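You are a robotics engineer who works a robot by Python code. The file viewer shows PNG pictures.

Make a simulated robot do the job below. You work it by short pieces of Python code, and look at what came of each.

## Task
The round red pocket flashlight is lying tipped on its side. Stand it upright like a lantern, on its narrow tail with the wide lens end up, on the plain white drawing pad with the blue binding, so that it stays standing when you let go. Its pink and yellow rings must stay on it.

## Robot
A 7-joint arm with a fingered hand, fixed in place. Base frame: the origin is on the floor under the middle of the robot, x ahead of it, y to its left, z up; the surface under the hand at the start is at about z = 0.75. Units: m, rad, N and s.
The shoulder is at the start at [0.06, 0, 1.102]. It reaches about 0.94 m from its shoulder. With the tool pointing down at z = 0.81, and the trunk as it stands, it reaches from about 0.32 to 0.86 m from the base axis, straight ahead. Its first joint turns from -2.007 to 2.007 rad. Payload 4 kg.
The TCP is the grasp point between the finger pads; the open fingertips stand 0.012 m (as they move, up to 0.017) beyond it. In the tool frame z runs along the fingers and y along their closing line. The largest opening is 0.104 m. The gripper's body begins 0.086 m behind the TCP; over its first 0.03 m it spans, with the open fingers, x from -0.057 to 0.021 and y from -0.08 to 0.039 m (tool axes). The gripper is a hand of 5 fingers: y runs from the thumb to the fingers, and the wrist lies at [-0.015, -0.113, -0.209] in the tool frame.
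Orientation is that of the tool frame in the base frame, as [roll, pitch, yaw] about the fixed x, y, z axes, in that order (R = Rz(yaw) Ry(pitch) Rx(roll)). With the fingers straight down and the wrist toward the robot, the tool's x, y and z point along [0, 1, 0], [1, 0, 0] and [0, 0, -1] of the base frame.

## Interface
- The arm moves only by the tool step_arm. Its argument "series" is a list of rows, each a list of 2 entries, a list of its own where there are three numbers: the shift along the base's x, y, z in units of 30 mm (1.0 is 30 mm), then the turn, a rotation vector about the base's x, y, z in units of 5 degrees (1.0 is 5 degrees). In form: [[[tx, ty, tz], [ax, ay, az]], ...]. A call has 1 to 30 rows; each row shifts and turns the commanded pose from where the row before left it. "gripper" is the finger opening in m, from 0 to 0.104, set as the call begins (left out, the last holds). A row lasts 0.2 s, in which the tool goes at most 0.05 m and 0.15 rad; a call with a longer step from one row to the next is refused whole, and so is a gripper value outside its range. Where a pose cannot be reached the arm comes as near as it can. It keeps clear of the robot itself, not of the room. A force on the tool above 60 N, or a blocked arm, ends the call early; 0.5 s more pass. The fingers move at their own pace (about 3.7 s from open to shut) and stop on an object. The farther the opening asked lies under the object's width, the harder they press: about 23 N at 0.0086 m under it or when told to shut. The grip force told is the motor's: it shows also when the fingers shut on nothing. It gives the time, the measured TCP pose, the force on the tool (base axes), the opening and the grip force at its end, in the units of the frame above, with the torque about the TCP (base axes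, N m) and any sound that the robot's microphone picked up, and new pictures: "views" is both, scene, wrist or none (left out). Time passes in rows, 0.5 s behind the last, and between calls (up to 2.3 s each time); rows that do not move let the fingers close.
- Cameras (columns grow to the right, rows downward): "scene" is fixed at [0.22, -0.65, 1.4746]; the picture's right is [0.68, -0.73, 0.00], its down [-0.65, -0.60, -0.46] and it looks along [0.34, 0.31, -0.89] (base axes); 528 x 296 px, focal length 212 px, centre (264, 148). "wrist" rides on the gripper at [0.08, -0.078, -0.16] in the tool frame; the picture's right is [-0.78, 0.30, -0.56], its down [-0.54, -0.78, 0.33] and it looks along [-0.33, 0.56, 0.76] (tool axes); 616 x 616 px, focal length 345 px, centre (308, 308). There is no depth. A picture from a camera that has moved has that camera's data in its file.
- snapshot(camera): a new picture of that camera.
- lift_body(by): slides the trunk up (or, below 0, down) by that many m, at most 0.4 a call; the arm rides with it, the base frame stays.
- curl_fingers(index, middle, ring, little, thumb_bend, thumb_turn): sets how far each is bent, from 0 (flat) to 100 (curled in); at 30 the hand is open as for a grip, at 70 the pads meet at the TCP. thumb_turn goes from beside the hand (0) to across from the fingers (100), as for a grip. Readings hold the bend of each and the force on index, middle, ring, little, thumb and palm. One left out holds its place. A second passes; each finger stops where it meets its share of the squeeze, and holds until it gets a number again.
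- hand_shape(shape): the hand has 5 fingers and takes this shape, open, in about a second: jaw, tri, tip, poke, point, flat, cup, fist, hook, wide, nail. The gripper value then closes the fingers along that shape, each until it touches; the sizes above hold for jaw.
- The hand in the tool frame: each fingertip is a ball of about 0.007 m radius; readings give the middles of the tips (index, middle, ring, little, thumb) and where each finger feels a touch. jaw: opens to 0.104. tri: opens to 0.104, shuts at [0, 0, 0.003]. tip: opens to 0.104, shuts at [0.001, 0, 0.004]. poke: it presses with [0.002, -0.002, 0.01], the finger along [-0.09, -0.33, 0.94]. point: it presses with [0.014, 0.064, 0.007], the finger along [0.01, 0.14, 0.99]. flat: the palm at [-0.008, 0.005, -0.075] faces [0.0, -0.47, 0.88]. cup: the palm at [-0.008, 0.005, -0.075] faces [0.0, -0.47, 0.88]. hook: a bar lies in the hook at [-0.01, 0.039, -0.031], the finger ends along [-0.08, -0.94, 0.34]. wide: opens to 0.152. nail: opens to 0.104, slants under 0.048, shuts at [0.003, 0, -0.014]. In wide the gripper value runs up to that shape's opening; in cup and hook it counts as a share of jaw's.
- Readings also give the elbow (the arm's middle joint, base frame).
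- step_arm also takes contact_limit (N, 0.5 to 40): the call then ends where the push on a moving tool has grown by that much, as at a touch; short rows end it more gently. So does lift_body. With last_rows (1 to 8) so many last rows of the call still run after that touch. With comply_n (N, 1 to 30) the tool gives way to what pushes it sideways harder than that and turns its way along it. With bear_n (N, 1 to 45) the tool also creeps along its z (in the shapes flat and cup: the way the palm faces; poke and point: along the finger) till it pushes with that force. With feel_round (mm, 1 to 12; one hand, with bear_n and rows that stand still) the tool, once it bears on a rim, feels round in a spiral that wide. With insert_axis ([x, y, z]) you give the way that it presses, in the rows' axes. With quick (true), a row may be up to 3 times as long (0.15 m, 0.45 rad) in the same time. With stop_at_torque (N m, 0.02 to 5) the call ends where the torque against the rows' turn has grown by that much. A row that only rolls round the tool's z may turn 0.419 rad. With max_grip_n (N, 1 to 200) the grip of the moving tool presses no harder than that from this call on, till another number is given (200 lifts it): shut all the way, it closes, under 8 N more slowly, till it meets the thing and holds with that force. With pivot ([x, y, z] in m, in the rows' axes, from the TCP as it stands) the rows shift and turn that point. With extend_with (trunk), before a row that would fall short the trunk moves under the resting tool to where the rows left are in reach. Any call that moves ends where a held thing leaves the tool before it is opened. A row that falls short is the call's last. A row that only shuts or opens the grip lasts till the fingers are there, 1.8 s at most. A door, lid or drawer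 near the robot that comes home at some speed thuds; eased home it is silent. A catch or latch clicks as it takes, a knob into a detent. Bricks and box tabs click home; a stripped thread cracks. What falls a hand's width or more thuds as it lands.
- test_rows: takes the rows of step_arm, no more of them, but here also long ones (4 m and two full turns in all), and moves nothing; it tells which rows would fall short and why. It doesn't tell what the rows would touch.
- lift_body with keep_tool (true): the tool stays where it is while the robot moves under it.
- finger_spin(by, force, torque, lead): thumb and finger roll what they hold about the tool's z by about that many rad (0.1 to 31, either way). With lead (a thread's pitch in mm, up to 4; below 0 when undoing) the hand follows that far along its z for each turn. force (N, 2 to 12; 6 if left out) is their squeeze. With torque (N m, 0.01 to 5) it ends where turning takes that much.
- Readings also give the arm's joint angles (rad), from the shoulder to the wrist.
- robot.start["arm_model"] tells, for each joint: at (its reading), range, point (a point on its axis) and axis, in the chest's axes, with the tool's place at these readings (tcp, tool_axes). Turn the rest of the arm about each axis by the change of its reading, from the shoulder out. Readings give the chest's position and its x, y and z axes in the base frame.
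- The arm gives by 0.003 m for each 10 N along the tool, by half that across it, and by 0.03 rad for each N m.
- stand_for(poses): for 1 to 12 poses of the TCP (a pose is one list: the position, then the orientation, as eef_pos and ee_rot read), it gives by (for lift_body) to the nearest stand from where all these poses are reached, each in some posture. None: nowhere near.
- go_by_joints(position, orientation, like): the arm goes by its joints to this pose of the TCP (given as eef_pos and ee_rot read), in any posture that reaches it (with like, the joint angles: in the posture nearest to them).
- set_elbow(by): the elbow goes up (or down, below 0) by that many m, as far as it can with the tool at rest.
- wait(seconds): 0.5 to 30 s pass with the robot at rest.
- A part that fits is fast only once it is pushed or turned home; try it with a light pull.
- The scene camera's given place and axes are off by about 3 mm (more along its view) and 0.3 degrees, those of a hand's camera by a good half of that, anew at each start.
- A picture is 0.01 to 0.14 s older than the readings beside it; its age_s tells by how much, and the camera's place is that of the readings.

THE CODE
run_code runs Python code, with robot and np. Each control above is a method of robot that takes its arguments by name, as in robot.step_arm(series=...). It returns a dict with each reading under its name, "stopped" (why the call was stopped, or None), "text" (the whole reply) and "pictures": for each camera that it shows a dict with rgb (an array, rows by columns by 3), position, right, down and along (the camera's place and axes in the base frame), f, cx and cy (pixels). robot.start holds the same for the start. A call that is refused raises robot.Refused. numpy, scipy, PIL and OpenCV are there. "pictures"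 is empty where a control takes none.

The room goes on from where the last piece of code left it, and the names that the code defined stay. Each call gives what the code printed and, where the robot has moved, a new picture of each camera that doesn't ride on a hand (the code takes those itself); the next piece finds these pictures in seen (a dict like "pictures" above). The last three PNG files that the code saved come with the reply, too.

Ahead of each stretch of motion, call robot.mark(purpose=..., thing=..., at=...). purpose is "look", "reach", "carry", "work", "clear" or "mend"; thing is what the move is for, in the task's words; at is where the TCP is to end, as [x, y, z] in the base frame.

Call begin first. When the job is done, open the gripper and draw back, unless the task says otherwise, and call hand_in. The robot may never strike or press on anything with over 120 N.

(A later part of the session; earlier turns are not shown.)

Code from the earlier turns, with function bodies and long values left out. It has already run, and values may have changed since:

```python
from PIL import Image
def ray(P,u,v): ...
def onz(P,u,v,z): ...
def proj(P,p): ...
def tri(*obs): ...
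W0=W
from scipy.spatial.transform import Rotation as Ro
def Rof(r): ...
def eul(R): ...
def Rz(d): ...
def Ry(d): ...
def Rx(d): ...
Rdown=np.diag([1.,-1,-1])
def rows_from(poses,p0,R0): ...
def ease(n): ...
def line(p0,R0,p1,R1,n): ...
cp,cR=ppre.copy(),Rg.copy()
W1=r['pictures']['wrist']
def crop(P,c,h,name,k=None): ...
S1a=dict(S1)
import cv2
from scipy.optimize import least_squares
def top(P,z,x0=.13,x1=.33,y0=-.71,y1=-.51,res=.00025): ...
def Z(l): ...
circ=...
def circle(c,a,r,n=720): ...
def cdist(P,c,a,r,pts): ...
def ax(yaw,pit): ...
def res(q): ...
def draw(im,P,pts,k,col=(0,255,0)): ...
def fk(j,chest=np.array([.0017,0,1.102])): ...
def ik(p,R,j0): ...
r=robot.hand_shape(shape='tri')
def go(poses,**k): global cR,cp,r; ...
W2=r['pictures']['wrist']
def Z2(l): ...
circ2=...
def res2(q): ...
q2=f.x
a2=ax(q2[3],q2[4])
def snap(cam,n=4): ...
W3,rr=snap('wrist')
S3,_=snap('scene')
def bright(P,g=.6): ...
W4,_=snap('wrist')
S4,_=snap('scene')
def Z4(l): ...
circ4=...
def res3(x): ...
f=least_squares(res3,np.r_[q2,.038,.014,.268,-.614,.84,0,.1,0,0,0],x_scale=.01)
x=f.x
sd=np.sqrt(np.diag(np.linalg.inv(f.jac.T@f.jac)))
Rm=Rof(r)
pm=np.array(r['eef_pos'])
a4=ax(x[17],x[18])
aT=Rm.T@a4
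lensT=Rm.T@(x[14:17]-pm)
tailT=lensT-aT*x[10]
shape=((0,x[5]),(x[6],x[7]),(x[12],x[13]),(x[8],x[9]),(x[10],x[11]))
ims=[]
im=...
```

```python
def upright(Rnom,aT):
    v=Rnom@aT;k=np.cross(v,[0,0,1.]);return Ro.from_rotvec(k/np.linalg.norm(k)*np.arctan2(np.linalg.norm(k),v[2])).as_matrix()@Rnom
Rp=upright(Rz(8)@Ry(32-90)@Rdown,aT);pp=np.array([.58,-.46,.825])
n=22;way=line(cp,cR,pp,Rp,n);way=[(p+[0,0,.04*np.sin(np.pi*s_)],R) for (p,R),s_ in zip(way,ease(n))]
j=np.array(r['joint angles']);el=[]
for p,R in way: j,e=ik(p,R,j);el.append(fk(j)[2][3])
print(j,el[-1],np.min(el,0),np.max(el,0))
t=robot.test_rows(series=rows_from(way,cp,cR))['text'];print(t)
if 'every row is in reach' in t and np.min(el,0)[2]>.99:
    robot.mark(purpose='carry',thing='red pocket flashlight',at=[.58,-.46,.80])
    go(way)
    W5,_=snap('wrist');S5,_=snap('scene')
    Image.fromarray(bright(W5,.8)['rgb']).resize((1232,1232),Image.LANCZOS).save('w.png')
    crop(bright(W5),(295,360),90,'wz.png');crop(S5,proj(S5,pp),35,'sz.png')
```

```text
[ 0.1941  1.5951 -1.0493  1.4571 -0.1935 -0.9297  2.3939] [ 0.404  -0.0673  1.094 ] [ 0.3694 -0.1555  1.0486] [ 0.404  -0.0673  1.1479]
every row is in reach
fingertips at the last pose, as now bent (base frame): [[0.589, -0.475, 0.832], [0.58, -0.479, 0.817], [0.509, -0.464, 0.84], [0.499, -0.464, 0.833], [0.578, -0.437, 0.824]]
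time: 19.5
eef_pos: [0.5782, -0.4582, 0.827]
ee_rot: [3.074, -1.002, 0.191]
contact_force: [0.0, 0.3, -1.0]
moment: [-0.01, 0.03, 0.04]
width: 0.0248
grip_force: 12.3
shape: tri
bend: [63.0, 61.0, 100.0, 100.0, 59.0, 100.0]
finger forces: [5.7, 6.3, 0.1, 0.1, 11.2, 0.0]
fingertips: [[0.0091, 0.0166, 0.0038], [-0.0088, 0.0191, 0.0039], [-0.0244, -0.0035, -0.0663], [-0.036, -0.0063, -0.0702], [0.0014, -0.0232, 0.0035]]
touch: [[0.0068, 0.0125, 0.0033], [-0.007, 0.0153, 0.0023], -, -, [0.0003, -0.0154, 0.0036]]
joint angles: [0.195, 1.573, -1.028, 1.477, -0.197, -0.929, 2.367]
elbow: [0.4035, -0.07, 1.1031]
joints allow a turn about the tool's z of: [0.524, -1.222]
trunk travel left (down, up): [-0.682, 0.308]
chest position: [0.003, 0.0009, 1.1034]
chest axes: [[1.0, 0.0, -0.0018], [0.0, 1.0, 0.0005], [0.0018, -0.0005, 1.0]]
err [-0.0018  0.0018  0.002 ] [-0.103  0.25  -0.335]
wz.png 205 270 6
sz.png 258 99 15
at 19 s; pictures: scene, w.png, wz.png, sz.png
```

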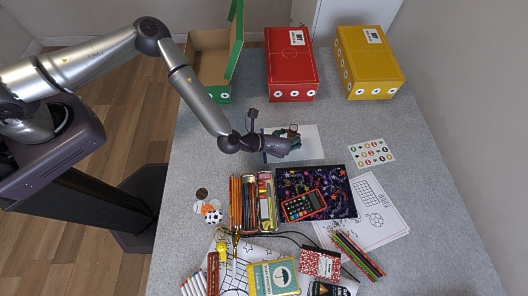

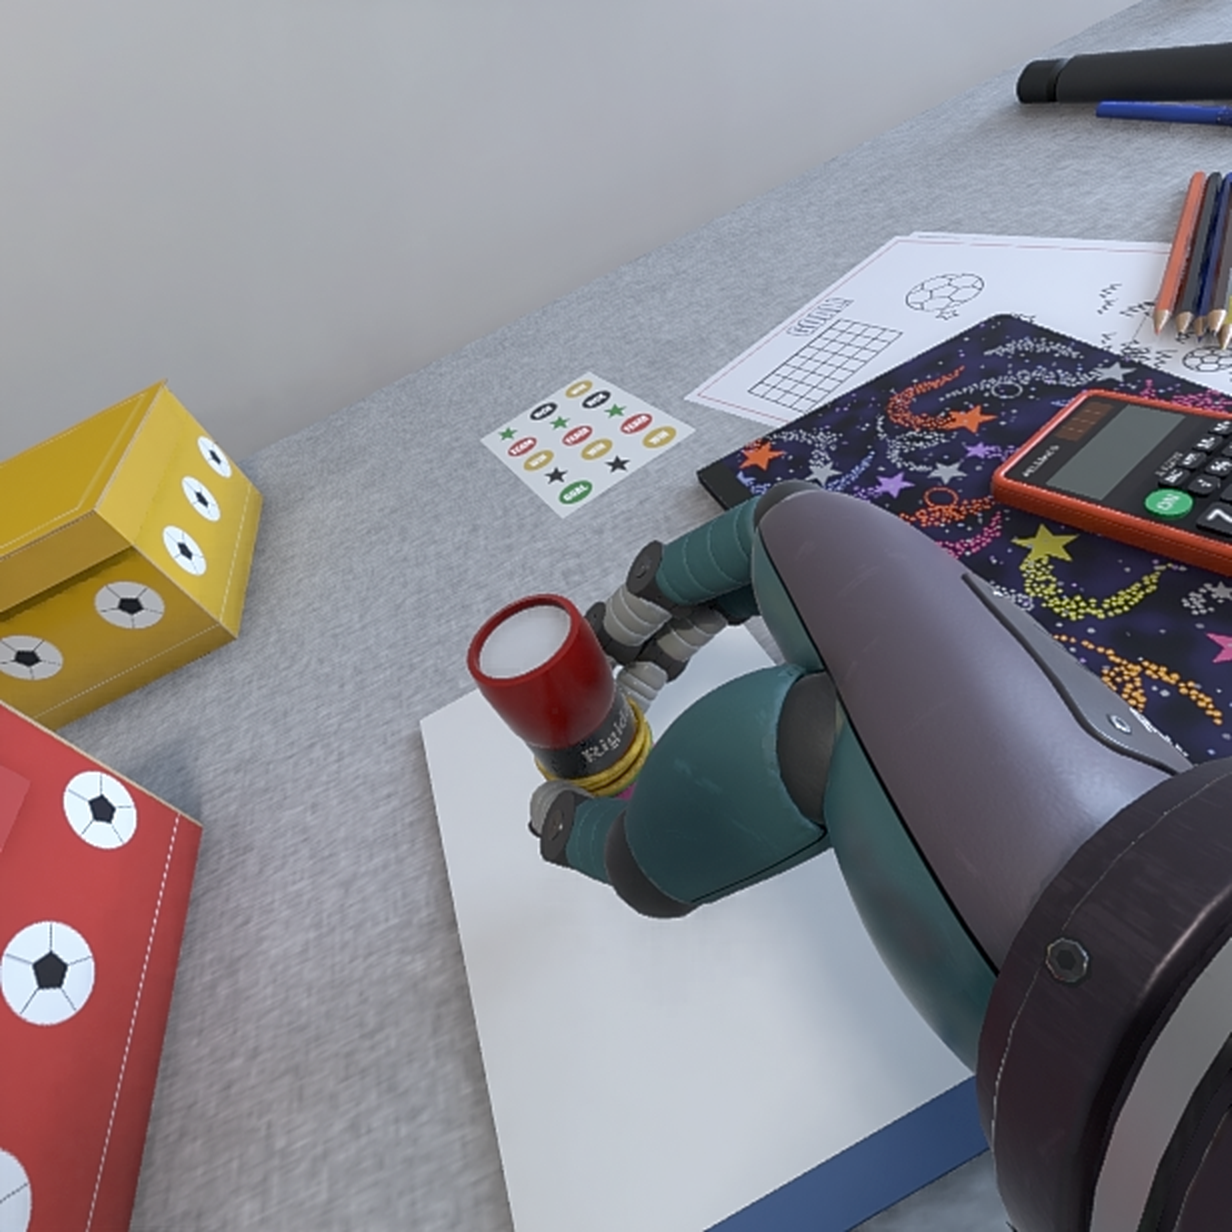

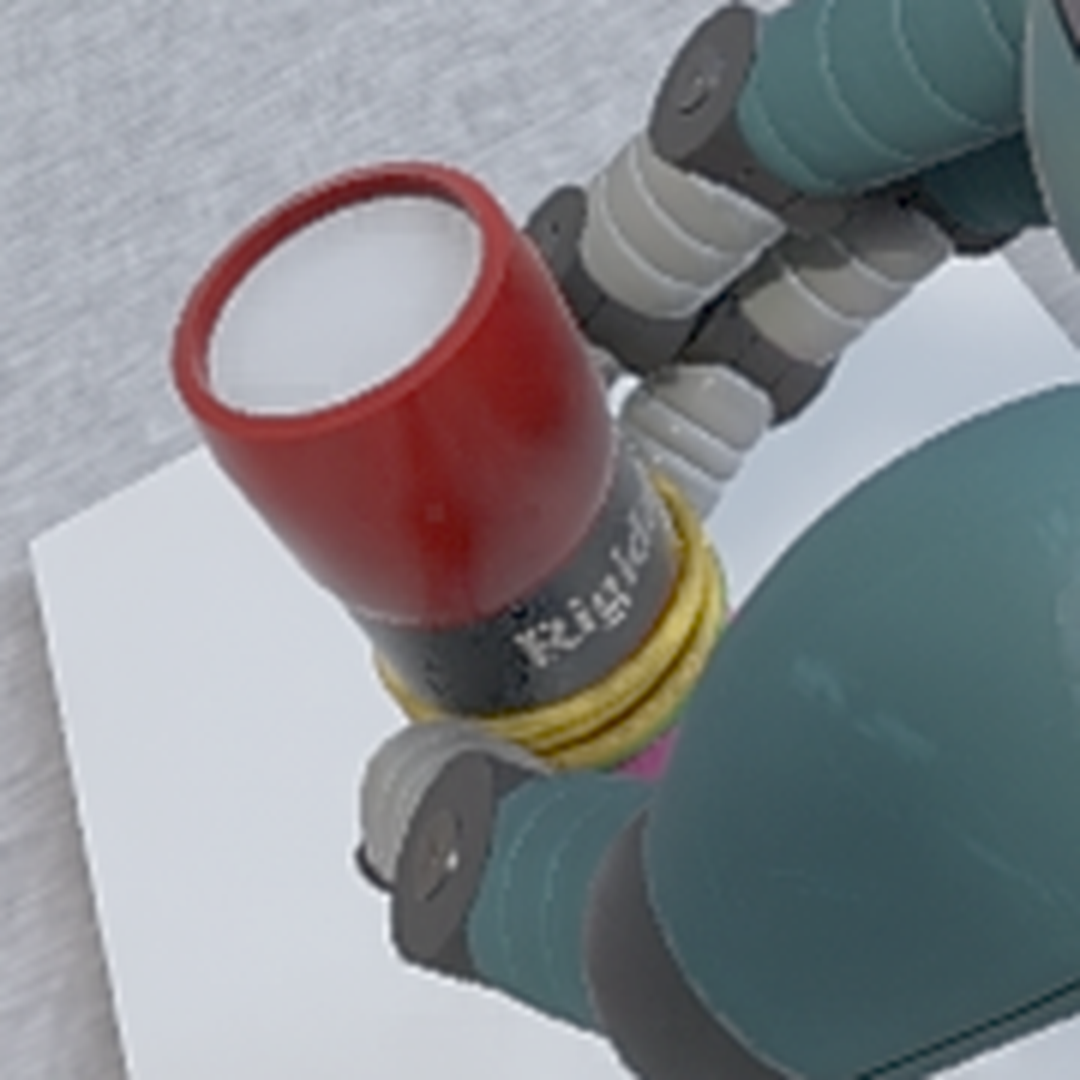

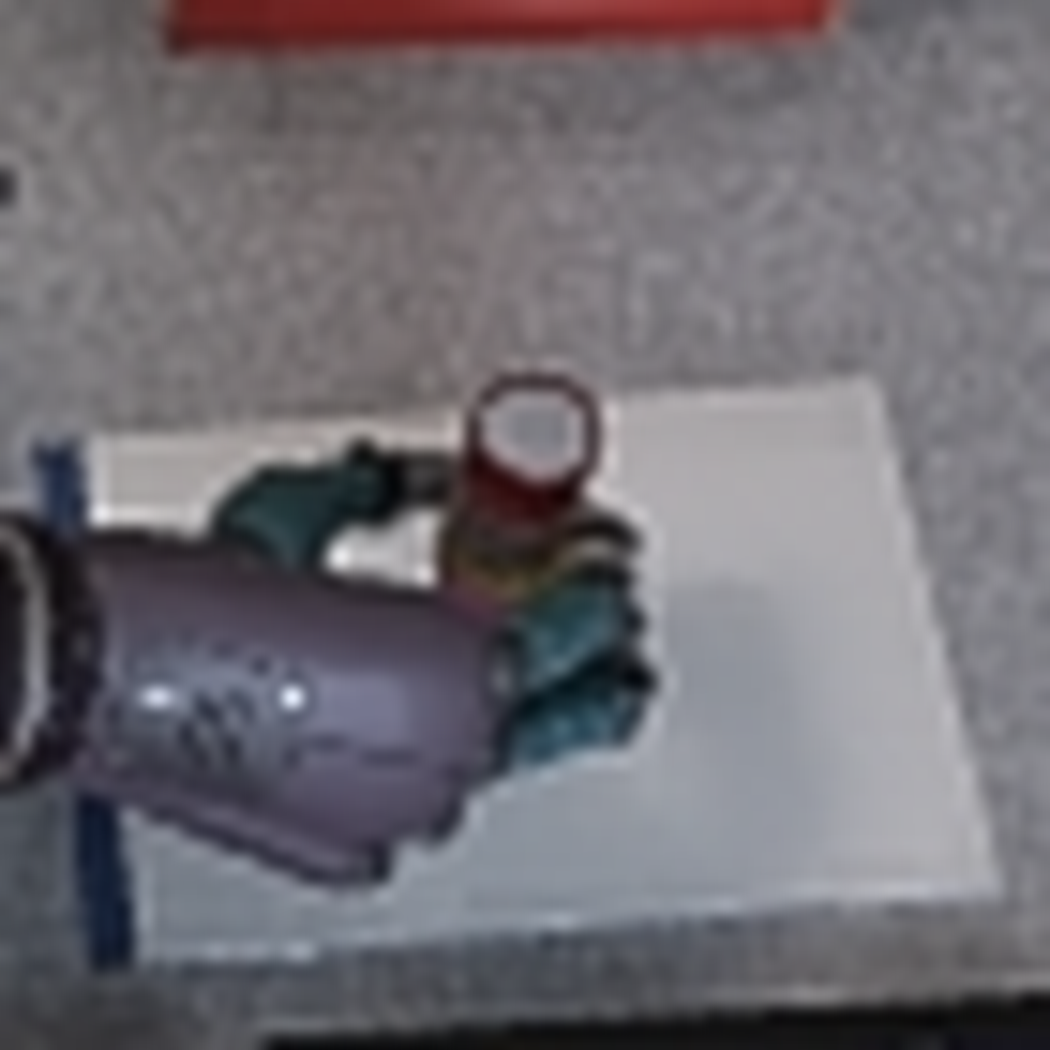

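```python
from scipy.ndimage import map_coordinates,gaussian_filter1d
Rm=Rof(r);pm=np.array(r['eef_pos'])
G=W5['rgb'][...,1].astype(float);RG=W5['rgb'][...,0].astype(float)-G
def edge(img,p,n_,sgn,L=3):
    t=np.arange(-L,L,.05);v=map_coordinates(img,[p[1]+n_[1]*t-.5,p[0]+n_[0]*t-.5],order=3);g=sgn*gaussian_filter1d(v,8,order=1);i=g.argmax();return p+n_*t[i]
def snapto(img,pts,sgn,L=2):
    pts=np.array(pts);out=[]
    for A,B in zip(pts[:-1],pts[1:]):
        d=B-A;n_=np.array([d[1],-d[0]])/np.linalg.norm(d)
        for t in np.arange(0,1,1.5/np.linalg.norm(d)): out.append(edge(img,A+d*t,n_,sgn,L))
    return np.array(out)
outer=snapto(G,Z4([(174,375),(177,325),(200,275),(245,225),(300,187),(360,165),(420,161),(465,175),(490,195)]),1)
inner=snapto(G,Z4([(478,228),(480,265),(455,320),(410,366),(350,400),(290,416),(245,413),(218,397)]),-1)
lensfar=snapto(G,Z4([(208,365),(225,310),(270,255),(330,215),(395,196),(450,204)]),-1)
blk=snapto(RG,Z4([(590,530),(560,570),(520,600),(470,622),(420,627)]),-1)
def av(u,v): a=np.array([u,v,1.]);return a/np.linalg.norm(a)
def res5(y):
    c=y[:3];a=av(y[3],y[4])
    return np.r_[cdist(W5,c,a,y[5],outer)*4,cdist(W5,c+a*y[11],a,y[6],inner)*4,cdist(W5,c-a*y[7],a,y[10],lensfar)*4,cdist(W5,c-a*y[8],a,y[9],blk)*2,(y[5]-.0142)/.0002,(y[8]-.025)/.001,(y[9]-.0142)/.0006,(y[10]-y[6])/.0002,y[11]/.0003]
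f=least_squares(res5,np.r_[pm+Rm@lensT,0,0,.0142,.012,.001,.025,.0145,.012,0],x_scale=.01);y=f.x;print(y,np.degrees(y[3:5]),f.fun.std());print(np.sqrt(np.diag(np.linalg.inv(f.jac.T@f.jac))))
a5=av(y[3],y[4]);aT5=Rm.T@a5;lT=Rm.T@(y[:3]-pm);print(aT5,lT,lT-aT5*lT[0]/aT5[0])
im=cv2.resize(bright(W5)['rgb'],None,fx=6,fy=6,interpolation=cv2.INTER_CUBIC)
for s_,r_ in ((0,y[5]),(0,y[6]),(y[8],y[9]),(.044,.0165),(.05,.0165)): draw(im,W5,circle(y[:3]-a5*s_,a5,r_),6)
for p in np.vstack([outer,inner,lensfar,blk]): cv2.circle(im,tuple(np.round(p*6).astype(int).tolist()),2,(0,0,255),-1)
Image.fromarray(im[1620:2700,1230:2310]).save('o.png')
for z in (.752,.756,.76): print(z,onz(W5,210,360.5,z),onz(W5,255,615,z),onz(W0,281,333,z),onz(W0,345,311,z),onz(W5,353,615,z),onz(W0,289,331,z))
print('lens tri',tri((S5,258+533/15,99+432/15),(W5,*proj(W5,y[:3]))))
```

```text
[ 0.5787 -0.4574  0.8744  0.0284 -0.0362  0.0142  0.0123  0.0019  0.0252
  0.0142  0.012  -0.    ] [ 1.6289 -2.0758] 0.40562071067096805
[0.0014 0.0009 0.0013 0.0064 0.0047 0.0002 0.0002 0.0001 0.0006 0.0005
 0.0002 0.0002]
[ 0.853   0.076  -0.5164] [ 0.0403  0.001  -0.025 ] [ 0.     -0.0026 -0.0006]
0.752 [ 0.7291 -0.4817  0.752 ] [ 0.5817 -0.3477  0.752 ] [ 0.5526 -0.3248  0.752 ] [ 0.6439 -0.406   0.752 ] [ 0.5324 -0.3717  0.752 ] [ 0.5615 -0.334   0.752 ]
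0.756 [ 0.7246 -0.4801  0.756 ] [ 0.5798 -0.3485  0.756 ] [ 0.5503 -0.3233  0.756 ] [ 0.6406 -0.4036  0.756 ] [ 0.5314 -0.372   0.756 ] [ 0.5592 -0.3324  0.756 ]
0.76 [ 0.7201 -0.4784  0.76  ] [ 0.5779 -0.3492  0.76  ] [ 0.548  -0.3218  0.76  ] [ 0.6373 -0.4012  0.76  ] [ 0.5304 -0.3723  0.76  ] [ 0.5568 -0.3308  0.76  ]
lens tri (array([ 0.5756, -0.4571,  0.8748]), [array([ 0.2, -0.6]), array([4.4, 0.9])])
at 19 s; pictures: o.png
```

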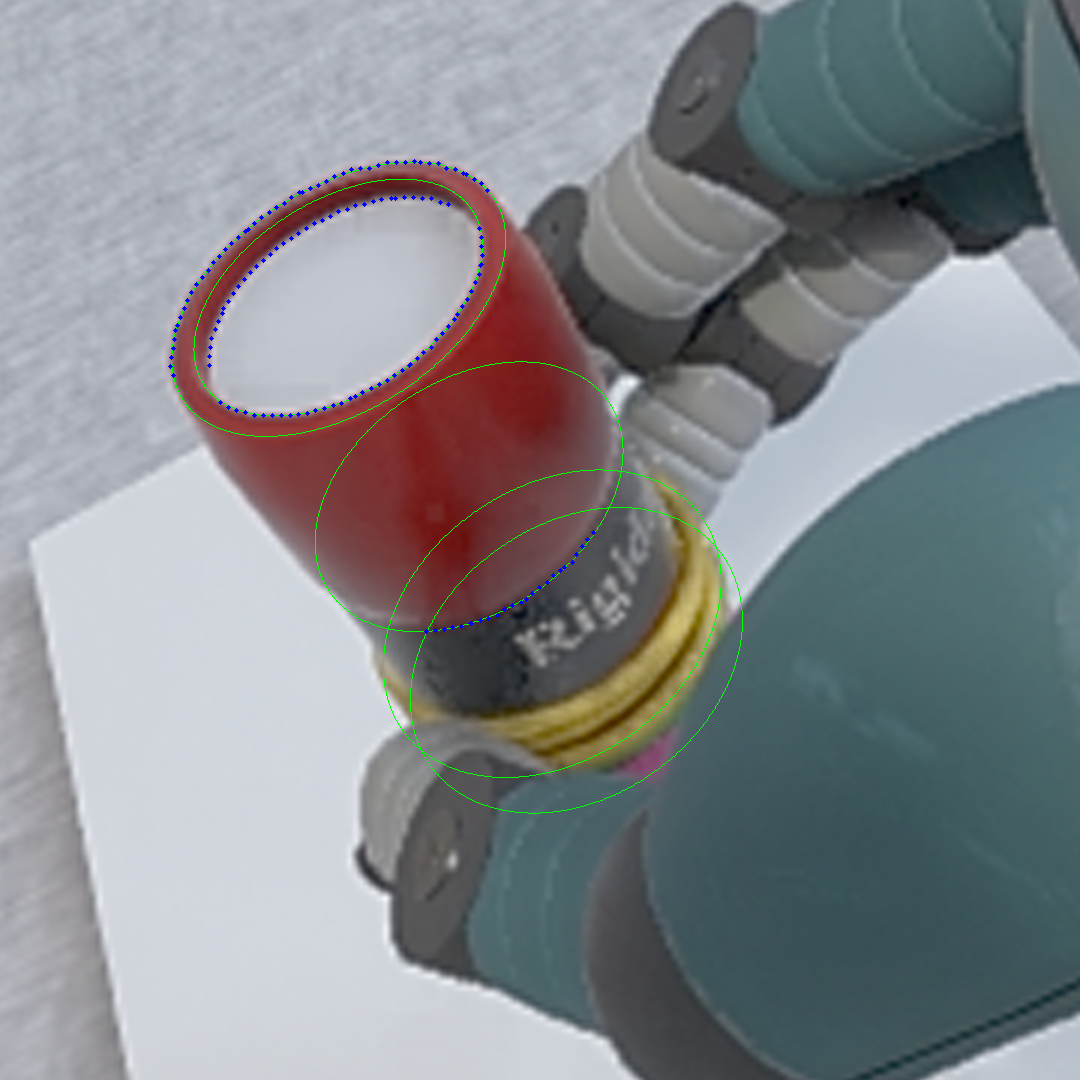

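```python
aU=.85*aT5+.15*aT;aU/=np.linalg.norm(aU)
Rn=upright(Rm,aU)@Rm.T@cR
dz=np.cumsum([.002,.004,.004,.004,.003,.002,.002]+[.001]*14)
rot=line(cp,cR,cp,Rn,6)
way=[(cp-[0,0,d],rot[min(i,5)][1]) for i,d in enumerate(dz)]
go(way,contact_limit=2.5)
W6,rr=snap('wrist');S6,_=snap('scene')
Rm=Rof(r);pm=np.array(r['eef_pos'])
im=cv2.resize(bright(W6)['rgb'],None,fx=6,fy=6,interpolation=cv2.INTER_CUBIC)
for s_,r_ in ((0,y[5]),(0,y[6]),(y[8],y[9])): draw(im,W6,circle(pm+Rm@(lT-aT5*s_),Rm@aT5,r_),6)
Image.fromarray(im[1620:2700,1230:2310]).save('o.png');crop(S6,proj(S6,pp),35,'sz.png')
print('lens',pm+Rm@lT,Rm@aT5)
```

```text
time: 22.3
eef_pos: [0.578, -0.4585, 0.8032]
ee_rot: [3.01, -1.025, 0.247]
contact_force: [-0.1, -0.7, 2.0]
moment: [0.0, 0.01, -0.03]
width: 0.0247
grip_force: 12.0
shape: tri
bend: [63.0, 61.0, 100.0, 100.0, 59.0, 100.0]
finger forces: [7.4, 6.2, 0.0, 0.0, 11.2, 0.0]
fingertips: [[0.0083, 0.0166, 0.0039], [-0.0088, 0.0191, 0.0039], [-0.0244, -0.0035, -0.0663], [-0.036, -0.0063, -0.0702], [0.0014, -0.0232, 0.0035]]
touch: [[0.0059, 0.0131, 0.0025], [-0.0071, 0.0133, 0.0026], -, -, [0.0003, -0.017, 0.0031]]
joint angles: [0.201, 1.635, -1.012, 1.443, -0.084, -0.946, 2.306]
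elbow: [0.4006, -0.0696, 1.0786]
joints allow a turn about the tool's z of: [0.698, -0.873]
trunk travel left (down, up): [-0.681, 0.309]
chest position: [0.0019, -0.0004, 1.1017]
chest axes: [[1.0, 0.0, -0.0016], [0.0, 1.0, 0.0004], [0.0016, -0.0004, 1.0]]
heard: click
stopped in row 12: the force on the tool changed by as much as was asked; the commanded pose now lies on the row's line, as far along as the tool got
err [-0.002   0.0015  0.0132] [ 0.0459 -0.0443 -0.2429]
sz.png 258 99 15
lens [ 0.5771 -0.4564  0.8505] [-0.0013 -0.0081  1.    ]
at 22 s; pictures: scene, o.png, sz.png
```

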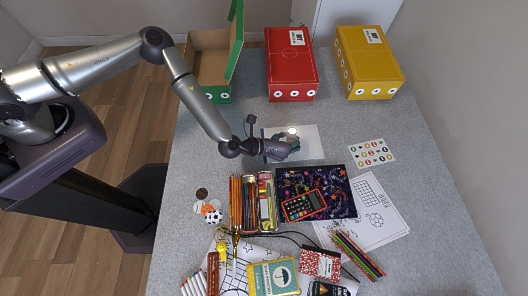

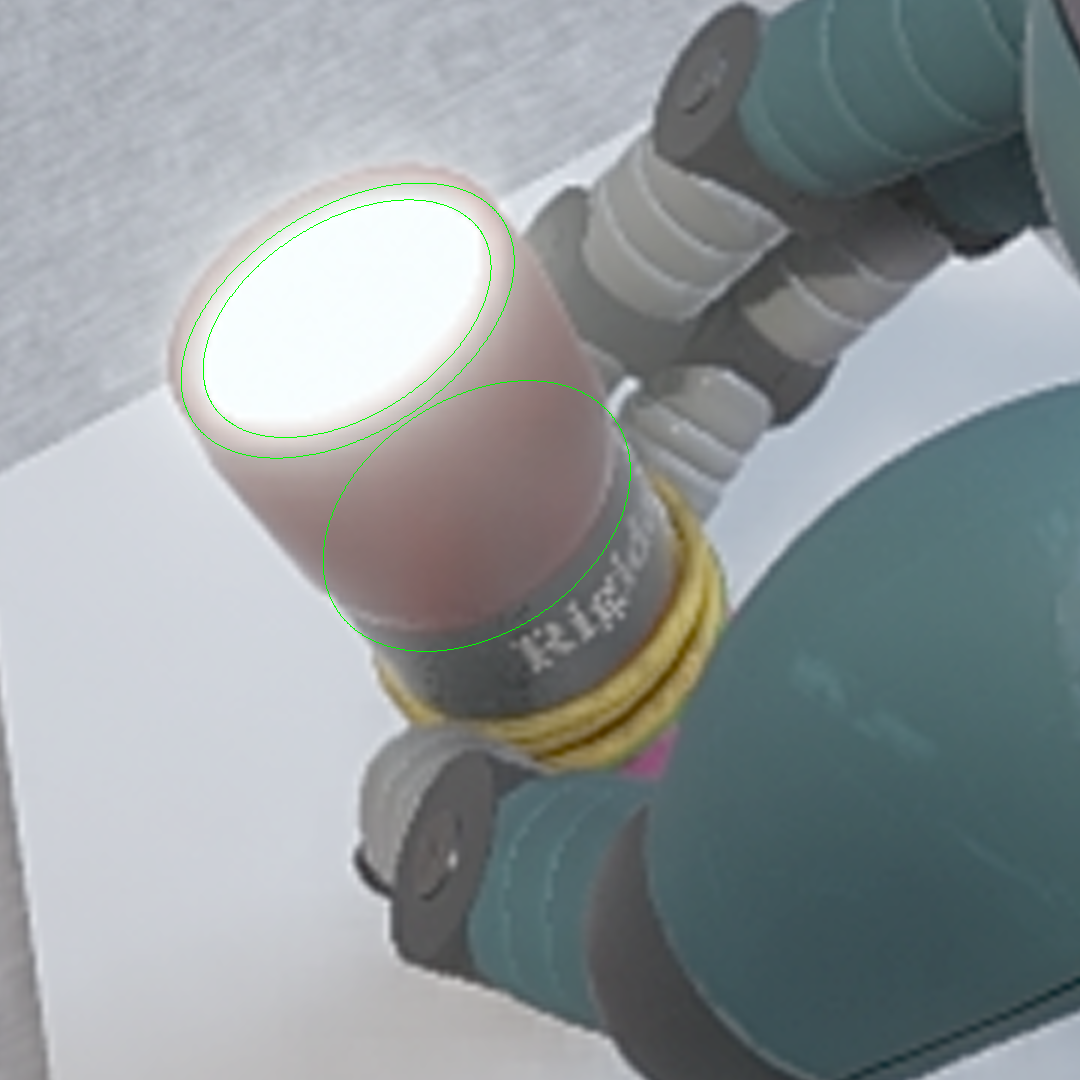

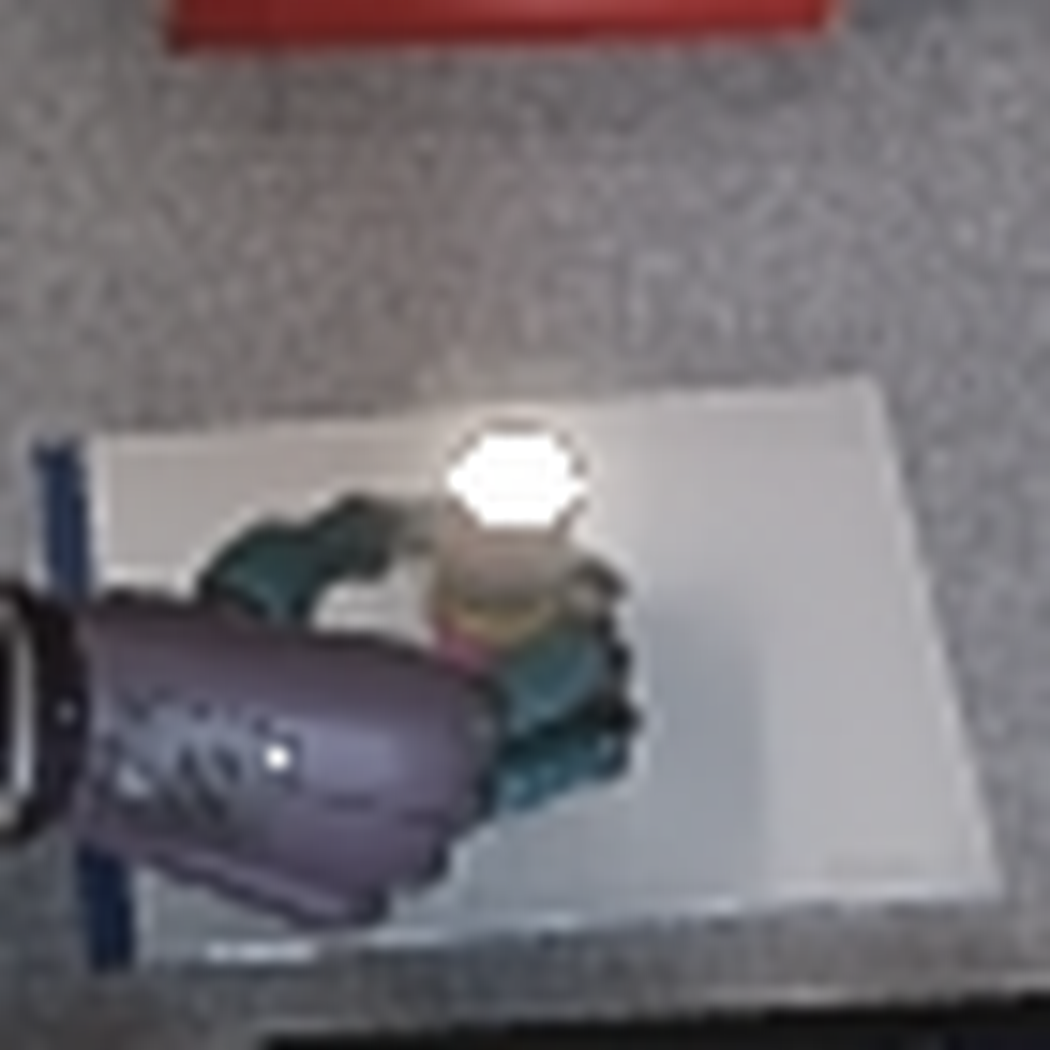

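```python
def rel(dzs,**k):
    global r
    r=robot.step_arm(series=[[[0,0,float(d/.03)],[0,0,0]] for d in dzs],**k)
    P=robot.snapshot(camera='wrist')['pictures']['wrist']
    print(r['time'],r['eef_pos'],r.get('mean force'),r['contact_force'],r.get('heard'),r['stopped'],'lens',P['rgb'][316:326,257:267].mean(),r['finger forces'])
    return P
w=robot.wait(seconds=.8);print(w['eef_pos'],w.get('mean force'),w['contact_force'])
robot.mark(purpose='mend',thing='red pocket flashlight',at=[.578,-.4585,.803])
P=rel([.002,.002,0,0,0,0]);print(r['text'])
crop(P,(295,360),90,'wz.png')
```

```text
[0.5784, -0.4593, 0.8036] [0.48, -0.06, 1.97] [0.8, 0.5, 2.6]
24.4 [0.5774, -0.4586, 0.8087] [0.04, 0.09, -0.45] [0.2, 0.2, -0.7] None None lens 254.63666666666666 [5.7, 6.7, 0.0, 0.1, 11.2, 0.0]
time: 24.4
eef_pos: [0.5774, -0.4586, 0.8087]
ee_rot: [3.01, -1.025, 0.247]
contact_force: [0.2, 0.2, -0.7]
mean force: [0.04, 0.09, -0.45]
moment: [-0.05, 0.06, 0.02]
width: 0.024
grip_force: 11.8
shape: tri
bend: [63.0, 61.0, 100.0, 100.0, 59.0, 100.0]
finger forces: [5.7, 6.7, 0.0, 0.1, 11.2, 0.0]
fingertips: [[0.009, 0.0161, 0.0041], [-0.0085, 0.0187, 0.0037], [-0.0244, -0.0035, -0.0663], [-0.036, -0.0063, -0.0702], [0.0007, -0.0222, 0.0031]]
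touch: [[0.0061, 0.0122, 0.0031], [-0.0071, 0.0139, 0.0029], -, -, [0.0, -0.017, 0.0029]]
joint angles: [0.199, 1.625, -1.014, 1.452, -0.094, -0.948, 2.307]
elbow: [0.4036, -0.0718, 1.0806]
joints allow a turn about the tool's z of: [0.698, -1.047]
trunk travel left (down, up): [-0.681, 0.309]
chest position: [0.0021, -0.0006, 1.1016]
chest axes: [[1.0, 0.0, -0.0018], [0.0, 1.0, 0.0005], [0.0018, -0.0005, 1.0]]
wz.png 205 270 6
at 24 s; pictures: scene, wz.png
```

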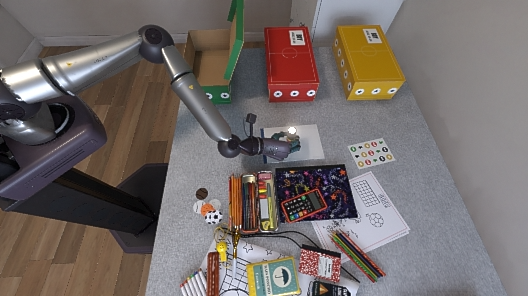

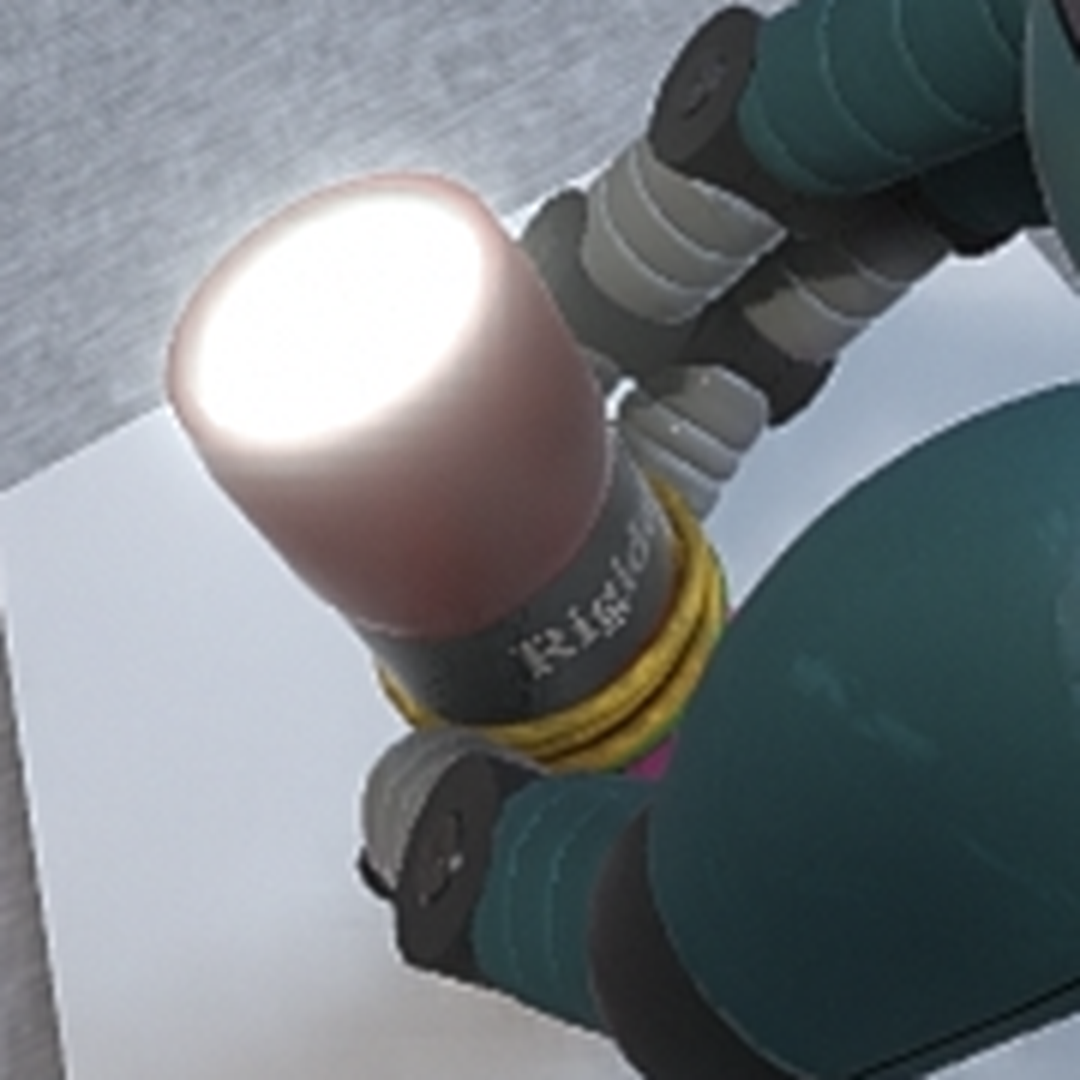

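```python
P=rel([-.001]*8,contact_limit=2.5);print(r['text'])
crop(P,(295,360),90,'wz.png')
```

```text
26.3 [0.5773, -0.4582, 0.8045] None [-0.3, -0.9, 1.3] click stopped in row 7: the force on the tool changed by as much as was asked; the commanded pose now lies on the row's line, as far along as the tool got lens 163.29666666666665 [6.6, 6.8, 0.1, 0.0, 11.1, 0.0]
time: 26.3
eef_pos: [0.5773, -0.4582, 0.8045]
ee_rot: [3.01, -1.025, 0.247]
contact_force: [-0.3, -0.9, 1.3]
moment: [-0.03, -0.04, 0.06]
width: 0.0239
grip_force: 11.8
shape: tri
bend: [63.0, 61.0, 100.0, 100.0, 59.0, 100.0]
finger forces: [6.6, 6.8, 0.1, 0.0, 11.1, 0.0]
fingertips: [[0.009, 0.0161, 0.0041], [-0.0085, 0.0187, 0.0037], [-0.0244, -0.0035, -0.0663], [-0.036, -0.0063, -0.0702], [0.0007, -0.0222, 0.0031]]
touch: [[0.0064, 0.0126, 0.0026], [-0.0073, 0.0143, 0.0029], -, -, [0.0004, -0.0175, 0.0033]]
joint angles: [0.202, 1.632, -1.009, 1.447, -0.087, -0.946, 2.3]
elbow: [0.4052, -0.0693, 1.0787]
joints allow a turn about the tool's z of: [0.698, -1.047]
trunk travel left (down, up): [-0.681, 0.309]
chest position: [0.0019, -0.0005, 1.1016]
chest axes: [[1.0, 0.0, -0.0016], [0.0, 1.0, 0.0004], [0.0016, -0.0004, 1.0]]
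heard: click
stopped in row 7: the force on the tool changed by as much as was asked; the commanded pose now lies on the row's line, as far along as the tool got
wz.png 205 270 6
at 26 s; pictures: scene, wz.png
```

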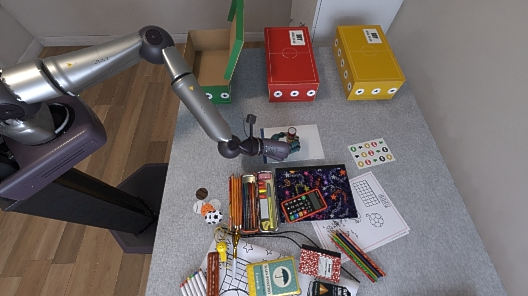

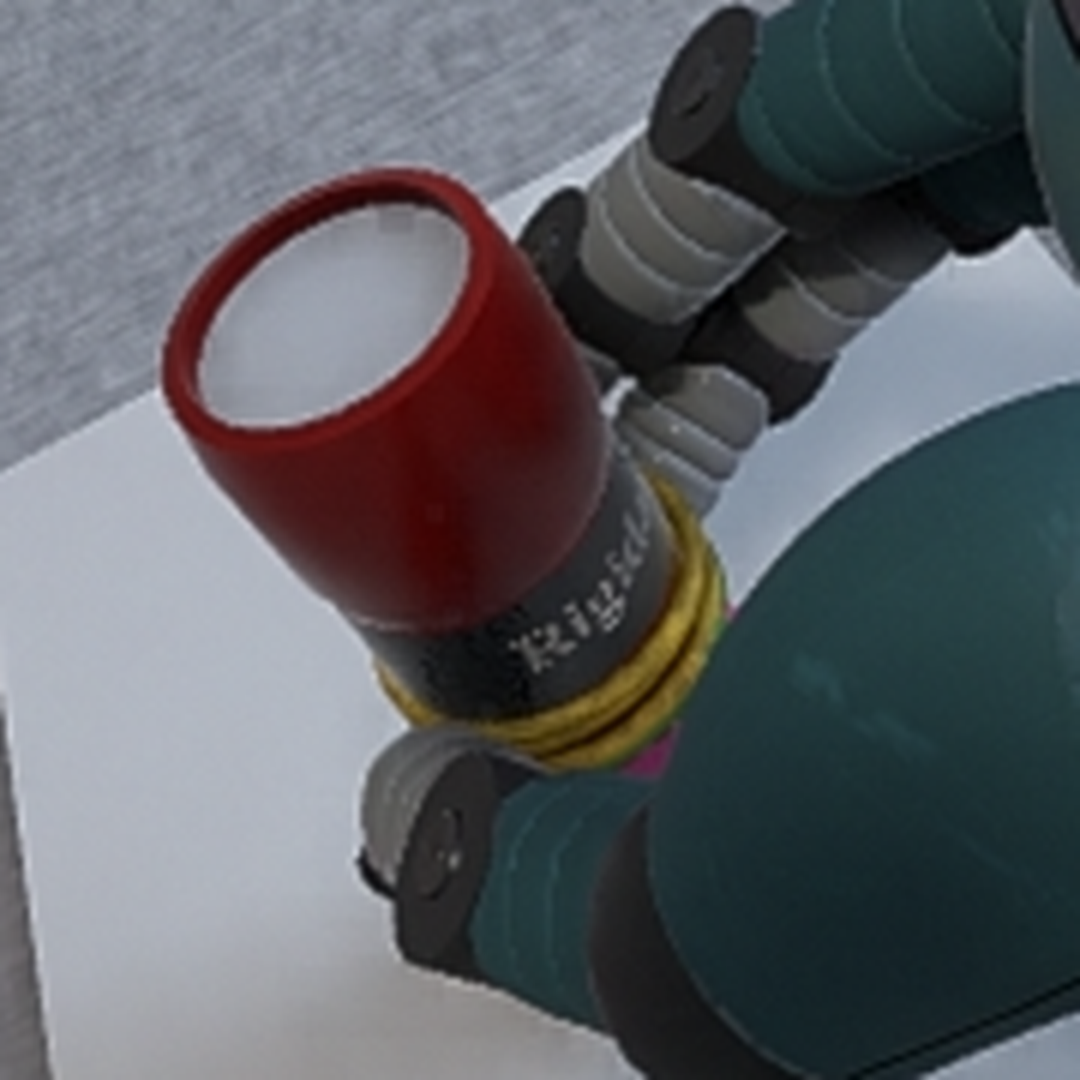

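```python
w=robot.wait(seconds=1.0);print(w['eef_pos'],w.get('mean force'),w.get('heard'))
W7,_=snap('wrist')
def fitlens(P,off):
    G=P['rgb'][...,1].astype(float);RG=P['rgb'][...,0].astype(float)-G;off=np.array(off)/6
    outer=snapto(G,off+Z4([(174,375),(177,325),(200,275),(245,225),(300,187),(360,165),(420,161),(465,175),(490,195)]),1)
    inner=snapto(G,off+Z4([(478,228),(480,265),(455,320),(410,366),(350,400),(290,416),(245,413),(218,397)]),-1)
    lensfar=snapto(G,off+Z4([(208,365),(225,310),(270,255),(330,215),(395,196),(450,204)]),-1)
    blk=snapto(RG,off*.6+Z4([(590,530),(560,570),(520,600),(470,622),(420,627)]),-1)
    def e(y):
        c=y[:3];a=av(y[3],y[4])
        return np.r_[cdist(P,c,a,y[5],outer)*4,cdist(P,c+a*y[11],a,y[6],inner)*4,cdist(P,c-a*y[7],a,y[10],lensfar)*4,cdist(P,c-a*y[8],a,y[9],blk)*2,(y[5]-.0142)/.0002,(y[8]-.025)/.001,(y[9]-.0142)/.0006,(y[10]-y[6])/.0002,y[11]/.0003]
    f=least_squares(e,np.r_[np.array(r['eef_pos'])+Rof(r)@lT,0,0,.0142,.012,.001,.025,.0145,.012,0],x_scale=.01);print(f.x,np.degrees(f.x[3:5]),f.fun.std());return f.x
y7=fitlens(W7,(-10,10))
im=cv2.resize(bright(W7)['rgb'],None,fx=6,fy=6,interpolation=cv2.INTER_CUBIC);up=np.array([0,0,1.])
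for s_,r_ in ((0,y7[5]),(y7[8],y7[9]),(.044,.0168)): draw(im,W7,circle(y7[:3]-up*s_,up,r_),6)
Image.fromarray(im[1620:2700,1230:2310]).save('o.png')
```

```text
[0.5773, -0.4581, 0.8046] [-0.06, -0.41, 1.94] None
[ 0.5784 -0.4555  0.8538  0.0111  0.012   0.0142  0.0123  0.0018  0.0249
  0.0143  0.012   0.0001] [0.6385 0.6847] 0.5425475829249236
at 27 s; pictures: scene, o.png
```

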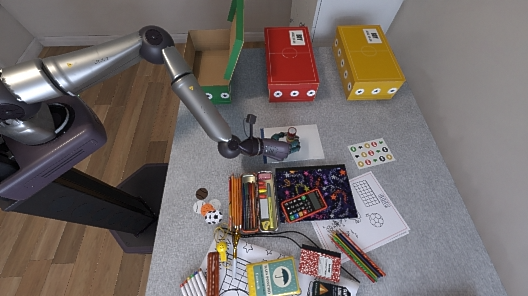

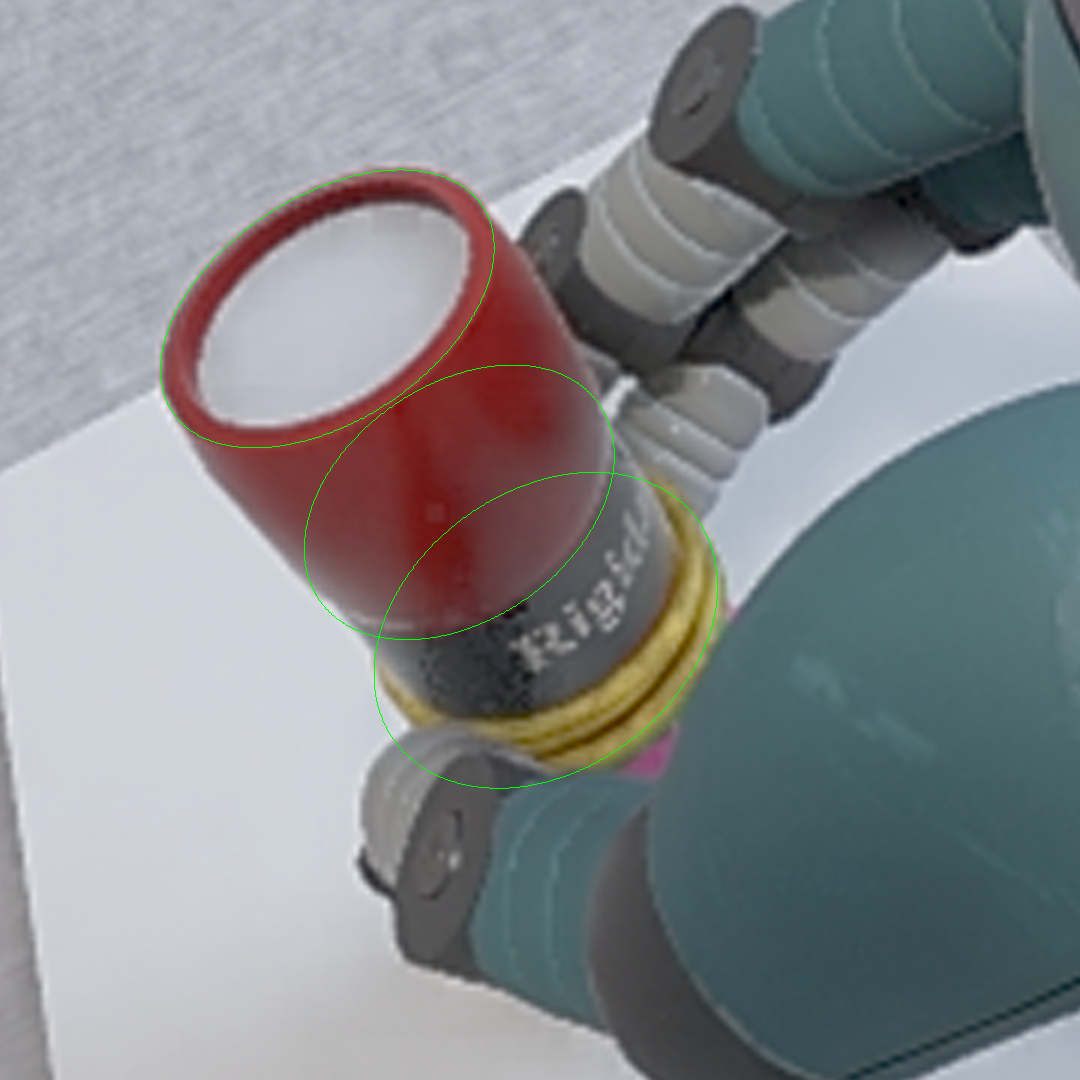

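```python
robot.mark(purpose='carry',thing='red pocket flashlight',at=[.5773,-.4582,.8057])
P=rel([.0005,.0005,0,0,0,0,0])
w=robot.wait(seconds=1.0);print(w['eef_pos'],w.get('mean force'),w.get('heard'))
```

```text
28.7 [0.5777, -0.4599, 0.8049] [-0.03, 0.04, 1.25] [-0.8, -0.9, 0.5] None None lens 172.26333333333332 [6.3, 5.5, 0.0, 0.0, 11.3, 0.0]
[0.5777, -0.4598, 0.8049] [0.04, 0.03, 1.1] None
at 30 s; pictures: scene
```

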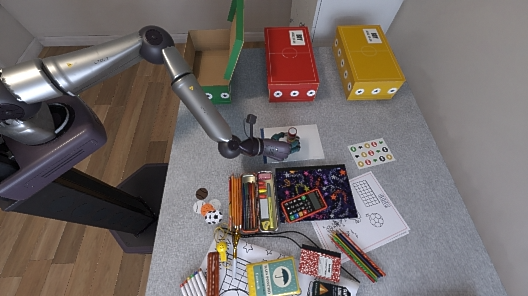

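```python
P=rel([.0005,.0005,0,0,0,0,0,0])
W8,_=snap('wrist');y8=fitlens(W8,(-6,8));crop(bright(W8),(295,360),90,'wz.png')
```

```text
31.4 [0.5777, -0.4587, 0.8064] [-0.23, 0.1, 0.25] [0.7, 0.2, -0.2] None None lens 157.46 [6.1, 5.9, 0.1, 0.1, 11.4, 0.0]
[ 0.5785 -0.457   0.8534  0.0006 -0.0043  0.0141  0.0124  0.0019  0.0252
  0.0144  0.012   0.0001] [ 0.0317 -0.2463] 0.49468760515962207
wz.png 205 270 6
at 31 s; pictures: scene, wz.png
```

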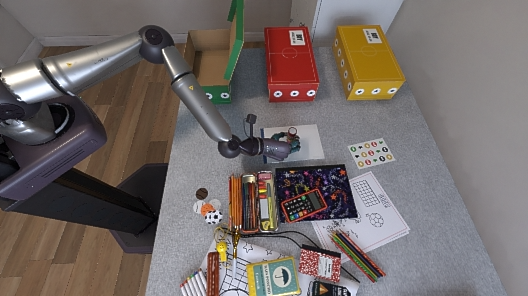

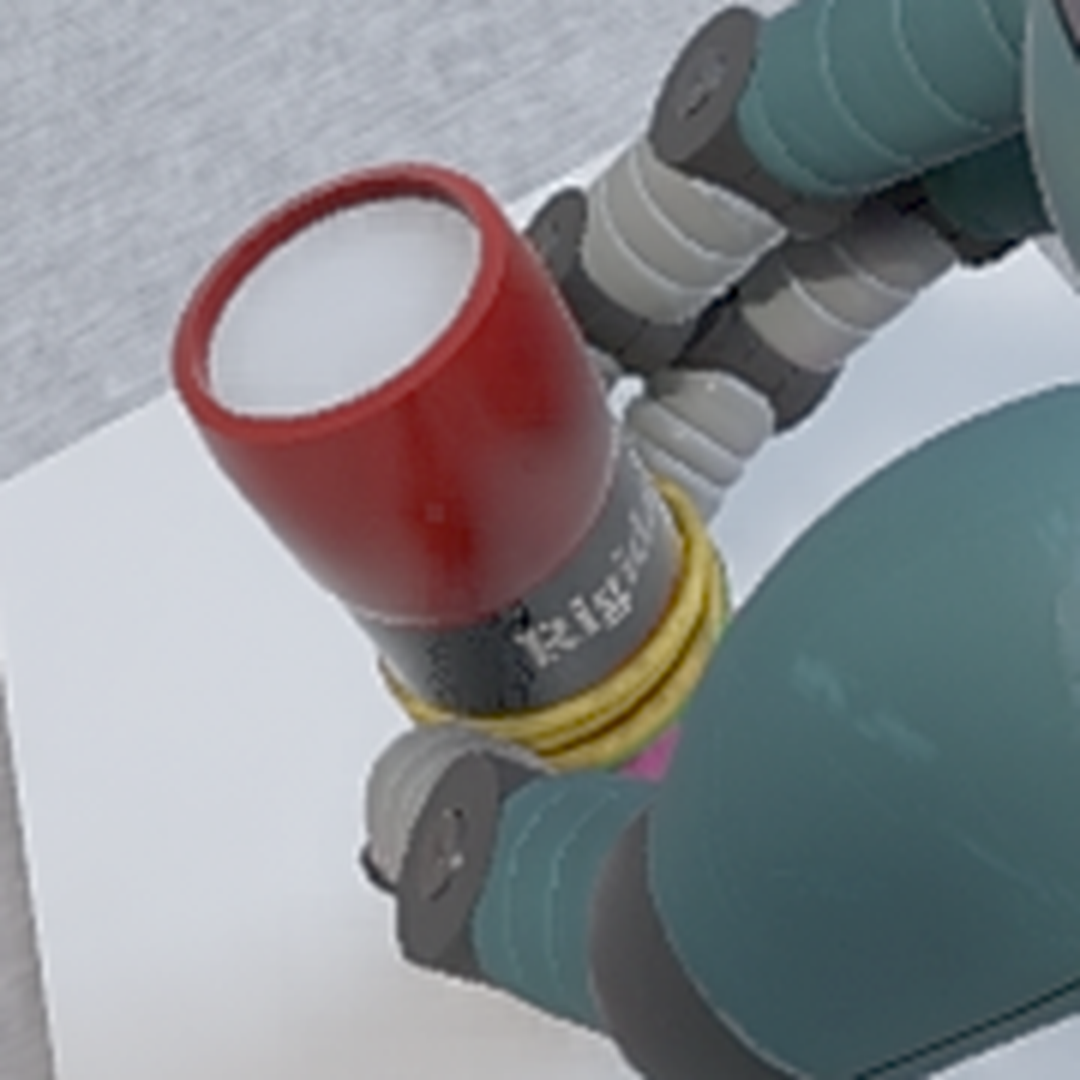

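```python
cp=np.array(r['eef_pos']);cR=Rof(r)
pend=cp-.11*cR[:,2]+[0,0,.05]
robot.mark(purpose='clear',thing='red pocket flashlight',at=list(map(float,pend)))
P=rel([0],gripper=.066);print(r['text'])
W9,_=snap('wrist');S9,_=snap('scene');crop(bright(W9),(295,360),90,'wz.png');crop(S9,proj(S9,pp),35,'sz.png')
```

```text
33.1 [0.5778, -0.4587, 0.8063] [-0.02, -0.02, 0.36] [0.5, 0.1, -0.8] None None lens 167.34666666666666 [0.0, 0.0, 0.1, 0.0, 0.1, 0.0]
time: 33.1
eef_pos: [0.5778, -0.4587, 0.8063]
ee_rot: [3.01, -1.025, 0.247]
contact_force: [0.5, 0.1, -0.8]
mean force: [-0.02, -0.02, 0.36]
moment: [-0.02, 0.0, 0.0]
width: 0.0664
grip_force: 0.2
shape: tri
bend: [44.0, 44.0, 95.0, 97.0, 45.0, 99.0]
finger forces: [0.0, 0.0, 0.1, 0.0, 0.1, 0.0]
fingertips: [[0.0093, 0.0405, 0.0042], [-0.0071, 0.04, 0.0039], [-0.0244, -0.0072, -0.055], [-0.0373, -0.0081, -0.0634], [-0.0003, -0.0415, 0.0032]]
joint angles: [0.202, 1.627, -1.009, 1.447, -0.093, -0.946, 2.302]
elbow: [0.4024, -0.0714, 1.0815]
joints allow a turn about the tool's z of: [0.698, -1.047]
trunk travel left (down, up): [-0.681, 0.309]
chest position: [0.002, -0.0005, 1.1016]
chest axes: [[1.0, 0.0, -0.0018], [0.0, 1.0, 0.0005], [0.0018, -0.0005, 1.0]]
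wz.png 205 270 6
sz.png 258 99 15
at 33 s; pictures: scene, wz.png, sz.png
```

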